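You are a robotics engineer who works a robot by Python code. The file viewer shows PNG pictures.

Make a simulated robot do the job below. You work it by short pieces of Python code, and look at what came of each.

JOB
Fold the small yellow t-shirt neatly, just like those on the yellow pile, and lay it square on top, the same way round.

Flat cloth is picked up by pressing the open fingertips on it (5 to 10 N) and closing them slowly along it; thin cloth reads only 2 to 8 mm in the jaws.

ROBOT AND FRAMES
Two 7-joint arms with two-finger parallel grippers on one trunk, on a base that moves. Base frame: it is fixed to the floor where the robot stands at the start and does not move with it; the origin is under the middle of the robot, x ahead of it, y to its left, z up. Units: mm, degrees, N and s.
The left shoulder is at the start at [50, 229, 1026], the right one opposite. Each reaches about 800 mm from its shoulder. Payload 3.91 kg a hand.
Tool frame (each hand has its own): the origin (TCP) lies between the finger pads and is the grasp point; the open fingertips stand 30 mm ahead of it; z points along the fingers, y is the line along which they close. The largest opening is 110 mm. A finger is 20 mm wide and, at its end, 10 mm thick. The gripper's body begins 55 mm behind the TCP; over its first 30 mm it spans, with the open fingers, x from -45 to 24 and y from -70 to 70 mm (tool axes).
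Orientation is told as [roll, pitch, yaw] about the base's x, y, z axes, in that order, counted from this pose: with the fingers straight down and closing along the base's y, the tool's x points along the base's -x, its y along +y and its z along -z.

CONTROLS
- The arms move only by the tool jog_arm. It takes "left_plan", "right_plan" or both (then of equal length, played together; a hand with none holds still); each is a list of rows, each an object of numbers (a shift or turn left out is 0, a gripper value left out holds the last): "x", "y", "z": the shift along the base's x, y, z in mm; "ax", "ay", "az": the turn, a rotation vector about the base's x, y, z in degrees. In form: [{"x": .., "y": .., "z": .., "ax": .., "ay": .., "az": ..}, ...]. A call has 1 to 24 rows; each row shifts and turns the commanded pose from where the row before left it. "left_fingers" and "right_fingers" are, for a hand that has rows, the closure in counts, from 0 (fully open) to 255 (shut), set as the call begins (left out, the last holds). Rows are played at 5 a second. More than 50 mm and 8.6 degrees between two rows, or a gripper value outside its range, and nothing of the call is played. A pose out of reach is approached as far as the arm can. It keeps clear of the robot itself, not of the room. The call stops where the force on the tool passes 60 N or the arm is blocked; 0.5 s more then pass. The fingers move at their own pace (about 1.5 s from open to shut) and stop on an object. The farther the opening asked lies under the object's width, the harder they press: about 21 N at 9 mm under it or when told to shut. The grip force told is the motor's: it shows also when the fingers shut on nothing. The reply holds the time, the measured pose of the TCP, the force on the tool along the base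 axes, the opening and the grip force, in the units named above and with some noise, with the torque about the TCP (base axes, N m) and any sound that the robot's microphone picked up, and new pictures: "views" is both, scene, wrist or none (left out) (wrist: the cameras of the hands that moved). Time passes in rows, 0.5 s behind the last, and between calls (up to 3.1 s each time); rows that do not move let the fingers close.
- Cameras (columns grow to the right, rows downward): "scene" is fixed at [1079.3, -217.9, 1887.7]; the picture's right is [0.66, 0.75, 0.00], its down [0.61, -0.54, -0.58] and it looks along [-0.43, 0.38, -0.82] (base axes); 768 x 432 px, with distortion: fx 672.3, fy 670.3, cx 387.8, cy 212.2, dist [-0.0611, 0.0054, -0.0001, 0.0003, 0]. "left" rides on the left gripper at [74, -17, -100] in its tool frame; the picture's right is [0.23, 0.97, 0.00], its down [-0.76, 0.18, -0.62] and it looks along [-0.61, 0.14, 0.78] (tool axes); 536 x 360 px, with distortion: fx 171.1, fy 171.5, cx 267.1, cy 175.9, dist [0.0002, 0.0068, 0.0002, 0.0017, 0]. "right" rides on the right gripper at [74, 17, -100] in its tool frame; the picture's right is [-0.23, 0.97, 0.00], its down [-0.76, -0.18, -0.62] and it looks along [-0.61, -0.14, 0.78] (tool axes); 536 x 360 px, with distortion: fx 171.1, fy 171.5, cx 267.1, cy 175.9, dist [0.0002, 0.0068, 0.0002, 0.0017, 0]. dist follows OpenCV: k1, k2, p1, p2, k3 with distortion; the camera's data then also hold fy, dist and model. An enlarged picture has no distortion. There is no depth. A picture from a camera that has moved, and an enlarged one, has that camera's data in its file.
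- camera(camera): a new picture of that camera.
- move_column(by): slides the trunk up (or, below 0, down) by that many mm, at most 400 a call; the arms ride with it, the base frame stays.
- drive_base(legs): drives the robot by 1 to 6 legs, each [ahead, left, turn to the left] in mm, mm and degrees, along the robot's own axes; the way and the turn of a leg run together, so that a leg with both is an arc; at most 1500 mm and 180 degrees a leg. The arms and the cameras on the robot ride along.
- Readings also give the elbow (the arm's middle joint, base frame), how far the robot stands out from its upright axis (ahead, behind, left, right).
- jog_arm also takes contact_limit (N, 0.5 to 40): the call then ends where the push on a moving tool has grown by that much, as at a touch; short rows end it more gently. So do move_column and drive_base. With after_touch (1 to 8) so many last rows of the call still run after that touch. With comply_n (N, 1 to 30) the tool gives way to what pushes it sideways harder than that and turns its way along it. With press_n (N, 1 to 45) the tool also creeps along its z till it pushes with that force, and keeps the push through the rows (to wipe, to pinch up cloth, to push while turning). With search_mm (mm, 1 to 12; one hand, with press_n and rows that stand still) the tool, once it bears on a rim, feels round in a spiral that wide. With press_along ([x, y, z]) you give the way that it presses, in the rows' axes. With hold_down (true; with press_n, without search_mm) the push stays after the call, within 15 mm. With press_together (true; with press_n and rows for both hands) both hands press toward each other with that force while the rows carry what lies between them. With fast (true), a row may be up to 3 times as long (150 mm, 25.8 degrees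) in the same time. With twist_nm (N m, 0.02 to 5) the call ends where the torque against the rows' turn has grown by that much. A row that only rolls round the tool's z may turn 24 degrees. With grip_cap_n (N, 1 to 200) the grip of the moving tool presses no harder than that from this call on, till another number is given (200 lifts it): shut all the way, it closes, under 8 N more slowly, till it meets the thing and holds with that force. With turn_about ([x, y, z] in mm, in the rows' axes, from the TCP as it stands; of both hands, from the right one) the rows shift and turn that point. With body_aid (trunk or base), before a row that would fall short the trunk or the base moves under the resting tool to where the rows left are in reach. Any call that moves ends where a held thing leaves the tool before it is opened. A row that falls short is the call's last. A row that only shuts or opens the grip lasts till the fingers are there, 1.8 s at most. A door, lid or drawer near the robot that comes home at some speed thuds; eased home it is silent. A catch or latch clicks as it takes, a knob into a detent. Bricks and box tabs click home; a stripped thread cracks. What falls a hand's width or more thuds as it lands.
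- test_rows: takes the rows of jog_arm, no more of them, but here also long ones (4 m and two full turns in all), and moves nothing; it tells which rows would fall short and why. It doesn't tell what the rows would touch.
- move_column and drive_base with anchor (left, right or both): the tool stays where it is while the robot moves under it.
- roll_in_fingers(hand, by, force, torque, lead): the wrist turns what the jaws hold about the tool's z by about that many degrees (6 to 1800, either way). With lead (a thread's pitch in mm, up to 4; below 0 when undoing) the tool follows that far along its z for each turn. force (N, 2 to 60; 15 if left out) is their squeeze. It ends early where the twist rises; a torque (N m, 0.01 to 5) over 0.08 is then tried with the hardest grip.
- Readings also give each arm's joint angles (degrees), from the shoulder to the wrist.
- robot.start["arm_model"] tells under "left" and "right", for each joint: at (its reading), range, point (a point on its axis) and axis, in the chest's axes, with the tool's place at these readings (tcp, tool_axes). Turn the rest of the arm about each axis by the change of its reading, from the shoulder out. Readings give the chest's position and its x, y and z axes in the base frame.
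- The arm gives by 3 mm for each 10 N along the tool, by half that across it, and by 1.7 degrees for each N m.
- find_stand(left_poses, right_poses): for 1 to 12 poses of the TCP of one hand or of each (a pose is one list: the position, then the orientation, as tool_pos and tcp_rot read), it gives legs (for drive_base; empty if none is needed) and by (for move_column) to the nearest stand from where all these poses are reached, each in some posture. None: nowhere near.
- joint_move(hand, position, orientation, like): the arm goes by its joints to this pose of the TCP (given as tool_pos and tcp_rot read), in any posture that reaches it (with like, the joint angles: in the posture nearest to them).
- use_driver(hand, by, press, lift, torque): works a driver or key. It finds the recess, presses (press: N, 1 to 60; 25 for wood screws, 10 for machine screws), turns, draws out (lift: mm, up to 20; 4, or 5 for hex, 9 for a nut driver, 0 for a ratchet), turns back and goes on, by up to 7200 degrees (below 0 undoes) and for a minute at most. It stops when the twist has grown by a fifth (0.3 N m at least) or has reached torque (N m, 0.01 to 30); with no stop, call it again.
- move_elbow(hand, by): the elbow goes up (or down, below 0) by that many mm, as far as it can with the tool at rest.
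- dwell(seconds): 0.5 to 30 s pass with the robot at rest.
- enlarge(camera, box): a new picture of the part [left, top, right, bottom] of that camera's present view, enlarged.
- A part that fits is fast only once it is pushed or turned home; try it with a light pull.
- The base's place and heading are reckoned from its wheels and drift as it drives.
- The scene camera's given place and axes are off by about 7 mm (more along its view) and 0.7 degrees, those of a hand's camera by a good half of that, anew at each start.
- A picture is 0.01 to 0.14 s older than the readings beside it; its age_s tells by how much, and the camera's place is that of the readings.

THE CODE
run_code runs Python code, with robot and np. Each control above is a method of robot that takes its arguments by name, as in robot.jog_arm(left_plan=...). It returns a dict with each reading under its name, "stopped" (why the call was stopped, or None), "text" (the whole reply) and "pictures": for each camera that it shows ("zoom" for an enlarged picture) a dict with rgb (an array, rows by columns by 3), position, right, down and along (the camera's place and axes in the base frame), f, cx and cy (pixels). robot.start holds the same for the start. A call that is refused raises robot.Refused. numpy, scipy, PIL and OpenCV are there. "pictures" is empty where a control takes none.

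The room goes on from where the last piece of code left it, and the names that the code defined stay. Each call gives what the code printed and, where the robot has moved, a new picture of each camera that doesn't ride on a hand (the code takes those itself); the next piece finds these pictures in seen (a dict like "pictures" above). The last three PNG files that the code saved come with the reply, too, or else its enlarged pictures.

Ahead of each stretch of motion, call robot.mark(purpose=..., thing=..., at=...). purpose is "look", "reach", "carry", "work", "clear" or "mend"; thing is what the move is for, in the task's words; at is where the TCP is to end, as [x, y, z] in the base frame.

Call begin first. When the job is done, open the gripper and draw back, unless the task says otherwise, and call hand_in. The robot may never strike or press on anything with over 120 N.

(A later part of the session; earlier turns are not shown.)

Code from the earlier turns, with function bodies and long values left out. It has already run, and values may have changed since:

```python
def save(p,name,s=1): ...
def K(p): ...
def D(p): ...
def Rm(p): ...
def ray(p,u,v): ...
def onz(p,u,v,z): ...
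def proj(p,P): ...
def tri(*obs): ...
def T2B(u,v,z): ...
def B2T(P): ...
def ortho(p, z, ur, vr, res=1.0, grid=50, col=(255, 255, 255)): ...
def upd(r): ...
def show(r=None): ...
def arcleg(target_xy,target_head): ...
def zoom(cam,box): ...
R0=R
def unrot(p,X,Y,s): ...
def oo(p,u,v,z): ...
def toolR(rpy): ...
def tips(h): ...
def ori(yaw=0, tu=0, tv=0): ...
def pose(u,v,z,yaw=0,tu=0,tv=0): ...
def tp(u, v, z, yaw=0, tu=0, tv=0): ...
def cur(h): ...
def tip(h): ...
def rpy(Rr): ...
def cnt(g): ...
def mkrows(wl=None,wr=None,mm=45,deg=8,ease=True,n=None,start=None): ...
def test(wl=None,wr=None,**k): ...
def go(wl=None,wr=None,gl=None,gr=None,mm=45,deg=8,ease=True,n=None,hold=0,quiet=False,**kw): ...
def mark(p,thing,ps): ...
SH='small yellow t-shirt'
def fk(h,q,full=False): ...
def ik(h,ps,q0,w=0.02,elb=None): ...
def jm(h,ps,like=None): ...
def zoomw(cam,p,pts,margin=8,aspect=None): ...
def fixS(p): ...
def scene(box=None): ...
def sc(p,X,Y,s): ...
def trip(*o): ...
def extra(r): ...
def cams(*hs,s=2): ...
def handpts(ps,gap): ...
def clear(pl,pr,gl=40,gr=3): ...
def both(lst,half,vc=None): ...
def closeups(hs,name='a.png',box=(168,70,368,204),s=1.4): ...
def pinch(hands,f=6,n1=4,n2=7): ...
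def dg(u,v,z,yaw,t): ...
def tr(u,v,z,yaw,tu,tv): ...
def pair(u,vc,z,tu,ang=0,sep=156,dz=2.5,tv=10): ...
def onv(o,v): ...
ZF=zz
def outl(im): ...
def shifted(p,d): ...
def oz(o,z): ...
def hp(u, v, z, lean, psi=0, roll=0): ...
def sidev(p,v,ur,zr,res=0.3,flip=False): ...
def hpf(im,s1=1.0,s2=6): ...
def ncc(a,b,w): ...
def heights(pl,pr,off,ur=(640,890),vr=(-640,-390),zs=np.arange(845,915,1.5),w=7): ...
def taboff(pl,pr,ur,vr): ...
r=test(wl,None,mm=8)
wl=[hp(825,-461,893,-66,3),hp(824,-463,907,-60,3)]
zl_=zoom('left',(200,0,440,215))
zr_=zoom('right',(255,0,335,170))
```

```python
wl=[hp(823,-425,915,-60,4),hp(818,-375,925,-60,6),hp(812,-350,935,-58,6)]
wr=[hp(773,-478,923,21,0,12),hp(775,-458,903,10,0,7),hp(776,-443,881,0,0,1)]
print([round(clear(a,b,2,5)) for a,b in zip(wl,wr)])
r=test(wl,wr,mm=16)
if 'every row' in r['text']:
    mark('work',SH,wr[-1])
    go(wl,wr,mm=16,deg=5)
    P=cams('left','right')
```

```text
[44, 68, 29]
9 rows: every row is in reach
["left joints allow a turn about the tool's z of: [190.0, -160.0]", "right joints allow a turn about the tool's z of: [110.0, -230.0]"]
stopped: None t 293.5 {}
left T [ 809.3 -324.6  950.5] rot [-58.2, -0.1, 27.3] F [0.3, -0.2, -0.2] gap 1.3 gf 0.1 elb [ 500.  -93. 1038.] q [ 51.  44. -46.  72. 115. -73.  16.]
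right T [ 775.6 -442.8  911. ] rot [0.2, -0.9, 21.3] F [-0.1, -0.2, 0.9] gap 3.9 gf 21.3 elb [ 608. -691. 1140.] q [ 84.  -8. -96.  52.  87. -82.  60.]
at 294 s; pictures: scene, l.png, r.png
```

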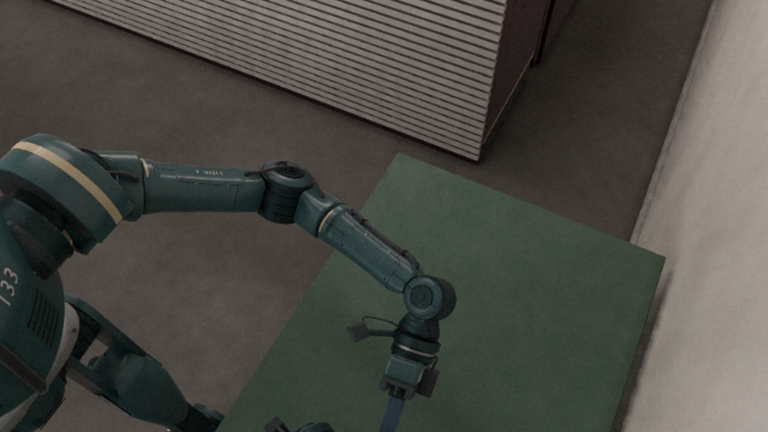

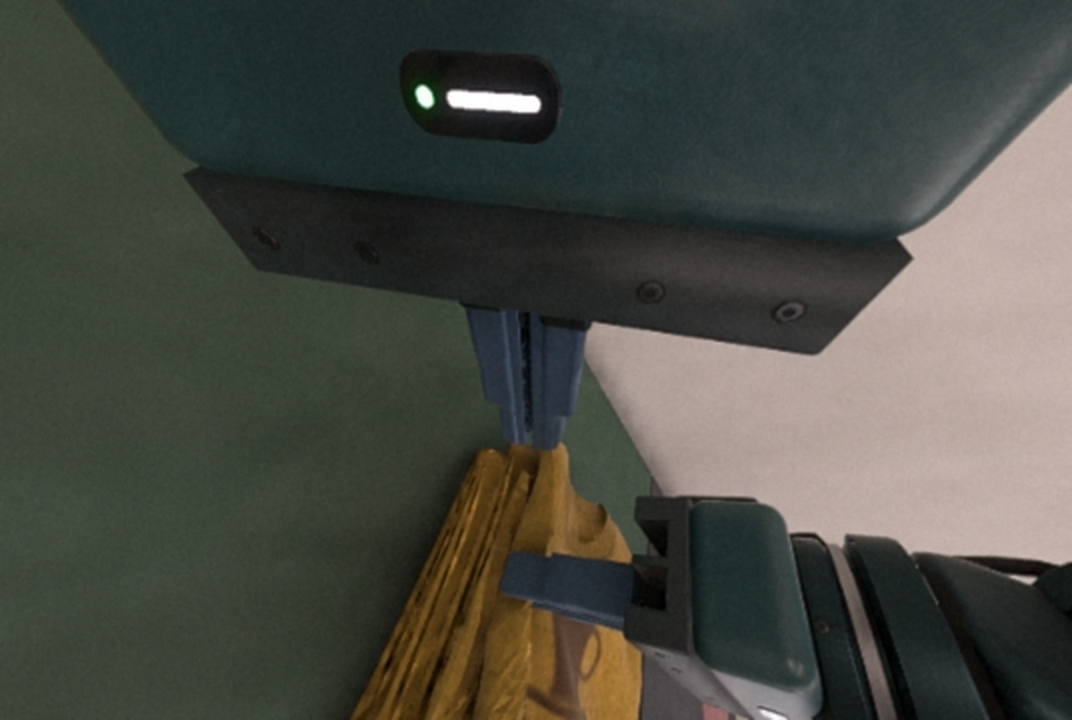

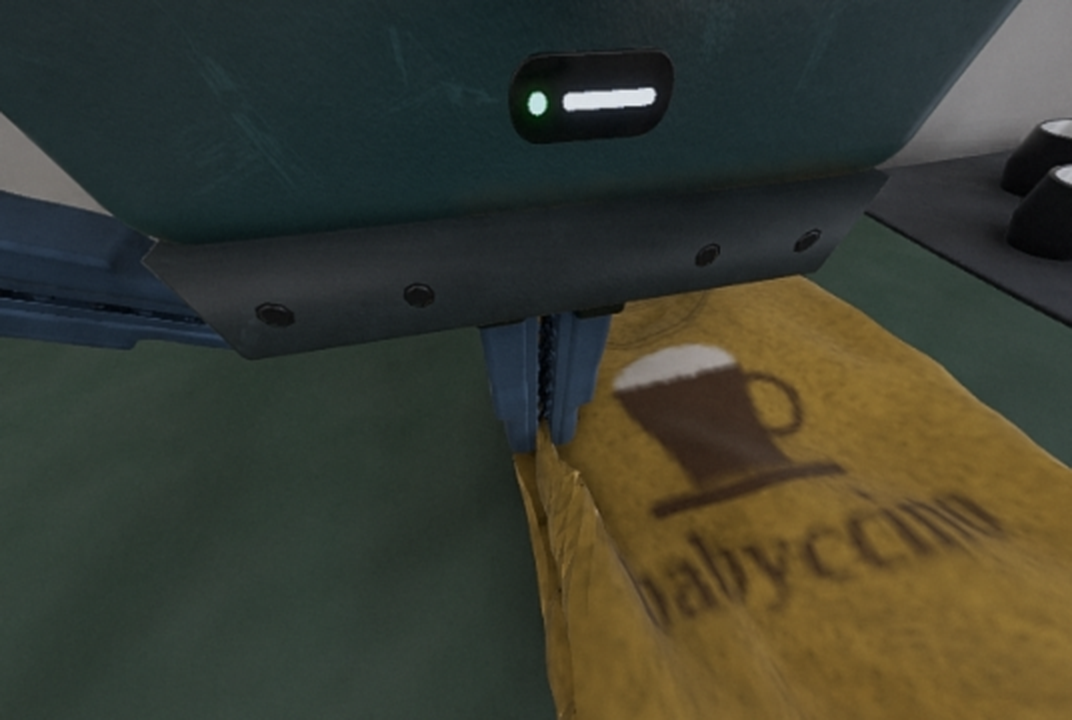

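```python
fl=hp(735,-410,1045,-12,0,0);fr=hp(735,-632,1045,12,0,0)
wr=[hp(776,-443,915,2,0,0),hp(762,-520,990,8,0,0),fr]
wl=[hp(808,-340,948,-55,6),hp(775,-350,1005,-32,3),fl]
print([round(clear(a,b,g,g)) for a,b,g in zip(wl,wr,(24,80,110))])
r=test(wl,wr,mm=35)
if 'every row' in r['text']:
    mark('clear',SH,fr)
    r=upd(robot.jog_arm(right_plan=[{'z':4},{'z':2}],right_fingers=cnt(22)))
    go(wl[:1],wr[:1],n=2,quiet=True)
    go(wl[1:],wr[1:],gl=110,gr=110,mm=40)
    P=cams('left','right')
    zz=[zoom('left',(90,0,400,208)),zoom('right',(136,0,446,208))];save(np.hstack([np.rot90(z['rgb'],2) for z in zz]),'a.png',1.4)
    save(np.hstack([outl(ortho(p,882,(600,960),(-680,-360),0.55)) for p in zz]),'b.png',1)
```

```text
[43, 75, 87]
10 rows: every row is in reach
["left joints allow a turn about the tool's z of: [190.0, -160.0]", "right joints allow a turn about the tool's z of: [110.0, -230.0]"]
["left joints allow a turn about the tool's z of: [230.0, -110.0]", "right joints allow a turn about the tool's z of: [110.0, -230.0]"]
stopped: None t 298.0 {}
left T [ 734.6 -403.2 1074.4] rot [-11.7, -0.1, 21.3] F [0.1, -0.5, -0.4] gap 109.8 gf 0.0 elb [ 574. -136. 1151.] q [  83.   35.  -65.   96.   92. -102.   61.]
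right T [ 735.2 -637.9 1074. ] rot [12.3, 0.4, 21.3] F [0.4, 0.3, -0.1] gap 110.0 gf 0.1 elb [ 566. -920. 1203.] q [ 96.  36. -82.  94. 102. -90.  60.]
at 298 s; pictures: scene, r.png, a.png, b.png
```

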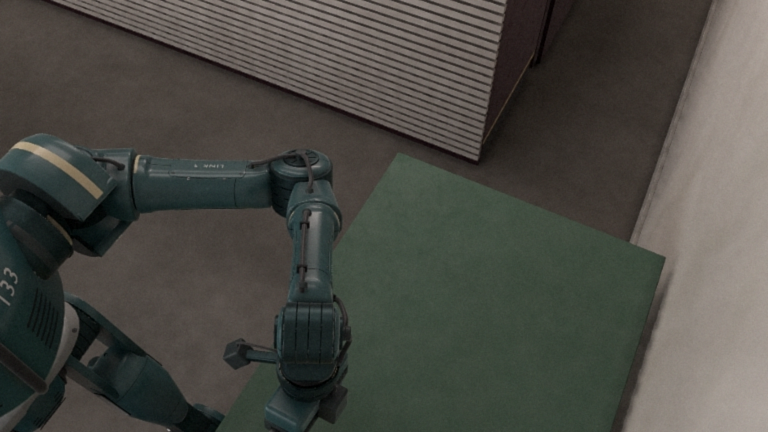

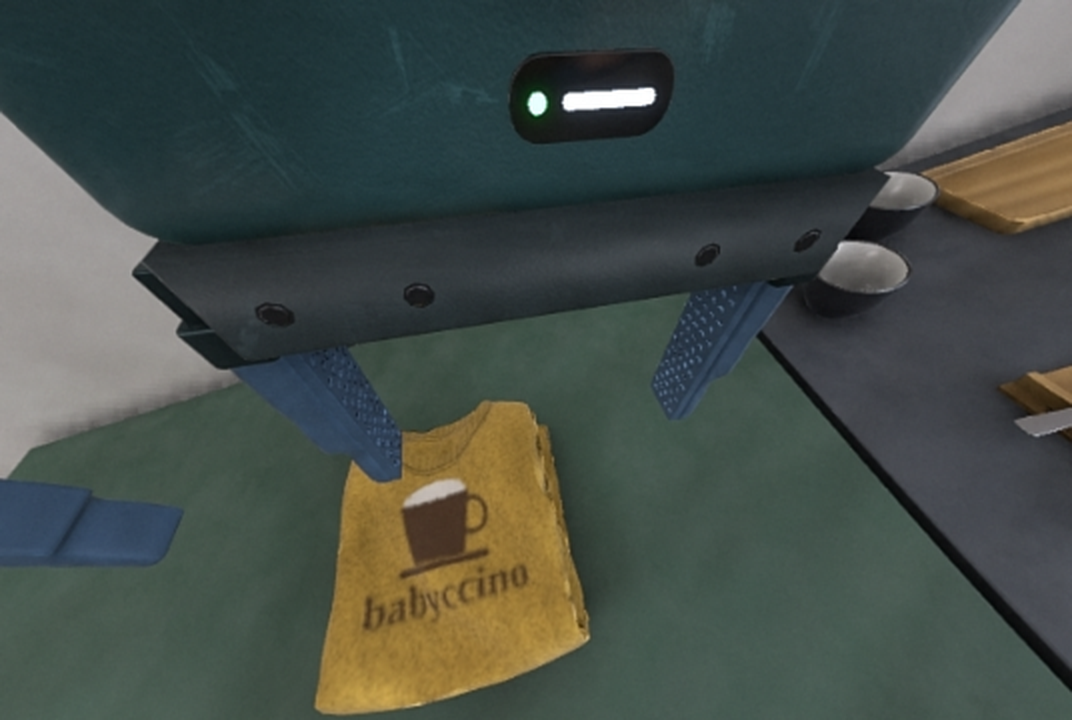

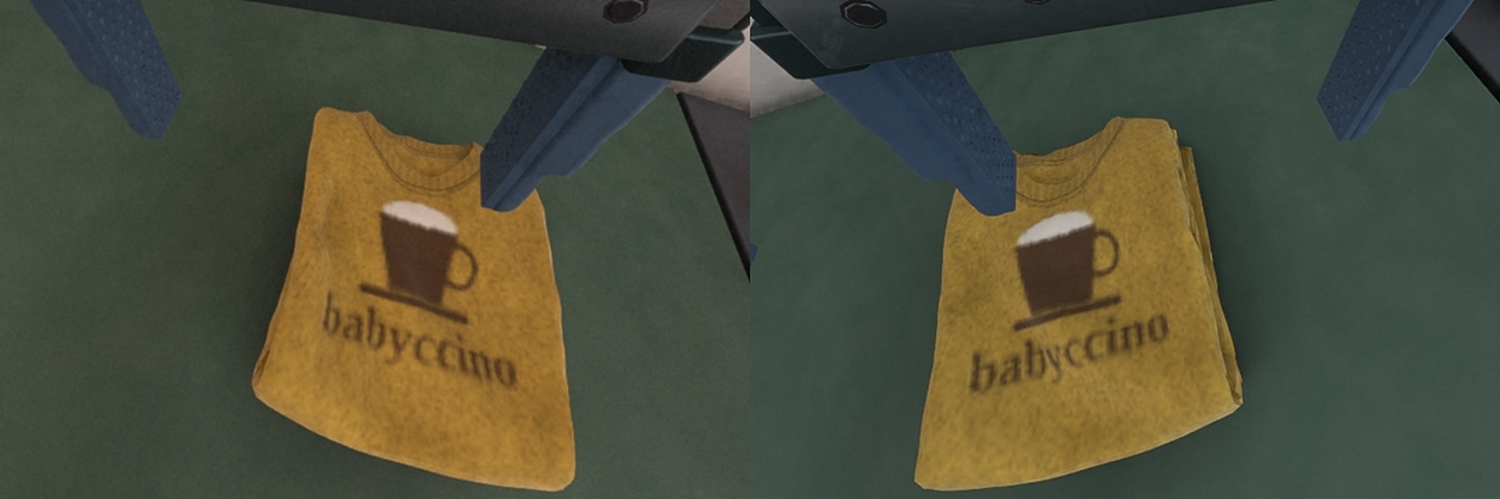

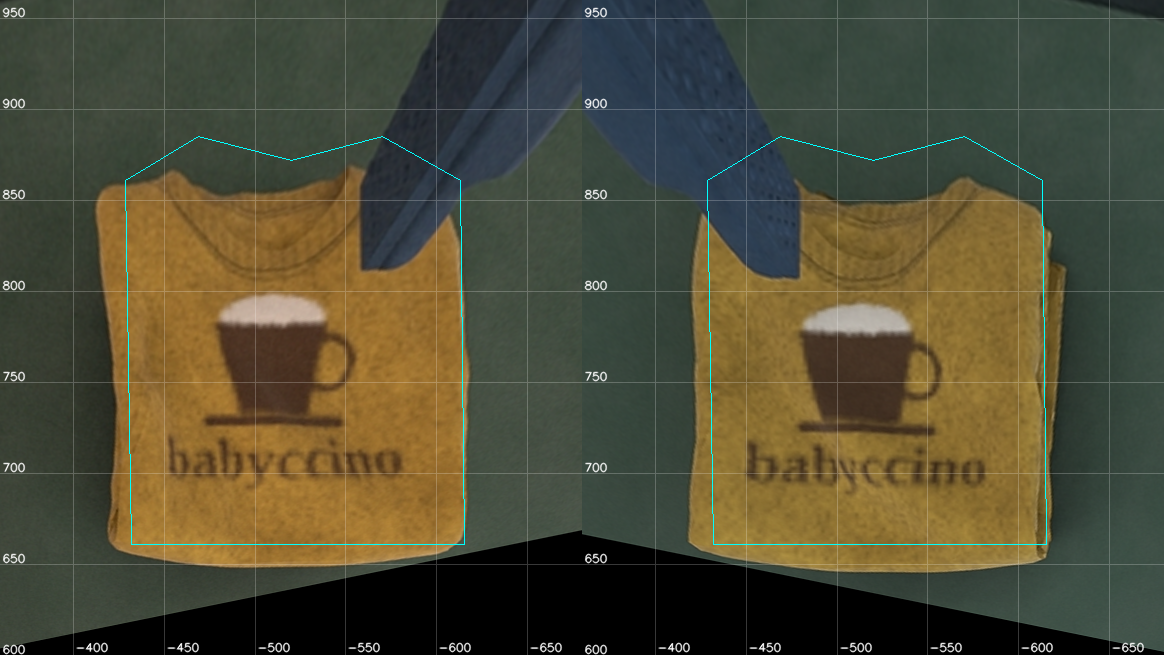

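```python
H,C=heights(zz[0],zz[1],(5,10,0))
for u in range(850,650,-25): print(u,[int(H[890-u,-390-v]) if C[890-u,-390-v]>.45 else 0 for v in range(-425,-620,-15)])
print('pile lowest far right corner now/before',oz(unrot(zz[1],1193-750,148,1.4),808),oz(unrot(ZF[1],1287-750,289,1.4),808))
a=ortho(R0,801,(780,1120),(-1250,-880),0.8,50);b=ortho(P[1],801,(780,1120),(-1250,-880),0.8,50)
save(np.hstack([a,b]),'a.png',1)
z3=zoom('right',(225,0,385,175));save(np.rot90(z3['rgb'],2),'b.png',2)
```

```text
850 [0, 0, 0, 857, 873, 875, 873, 860, 860, 0, 0, 0, 0]
825 [885, 0, 0, 0, 885, 884, 884, 887, 890, 0, 0, 0, 888]
800 [890, 891, 0, 0, 888, 888, 890, 891, 894, 0, 0, 0, 893]
775 [891, 0, 887, 893, 893, 890, 890, 891, 891, 893, 899, 897, 897]
750 [894, 894, 890, 893, 894, 894, 888, 888, 890, 891, 899, 903, 0]
725 [896, 896, 894, 887, 885, 875, 887, 888, 887, 890, 893, 899, 897]
700 [896, 896, 870, 888, 885, 887, 876, 896, 893, 891, 893, 899, 893]
675 [896, 884, 870, 869, 869, 881, 881, 0, 894, 897, 899, 900, 891]
pile lowest far right corner now/before [ 849.7 -623.4  808. ] [ 855.9 -628.9  808. ]
at 298 s; pictures: a.png, b.png
```

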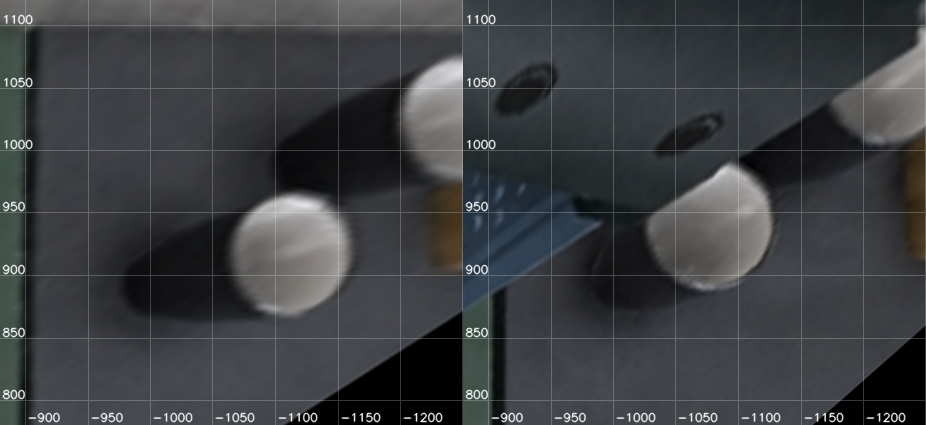

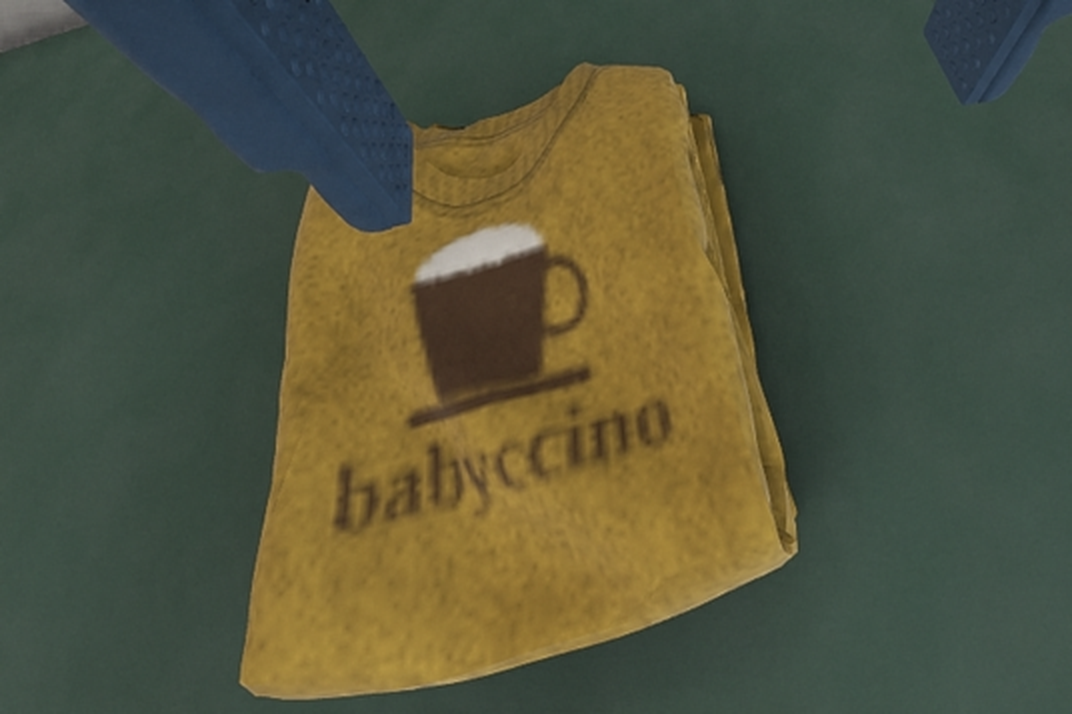

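Request:
hand_in()

```text
Handed in.
```

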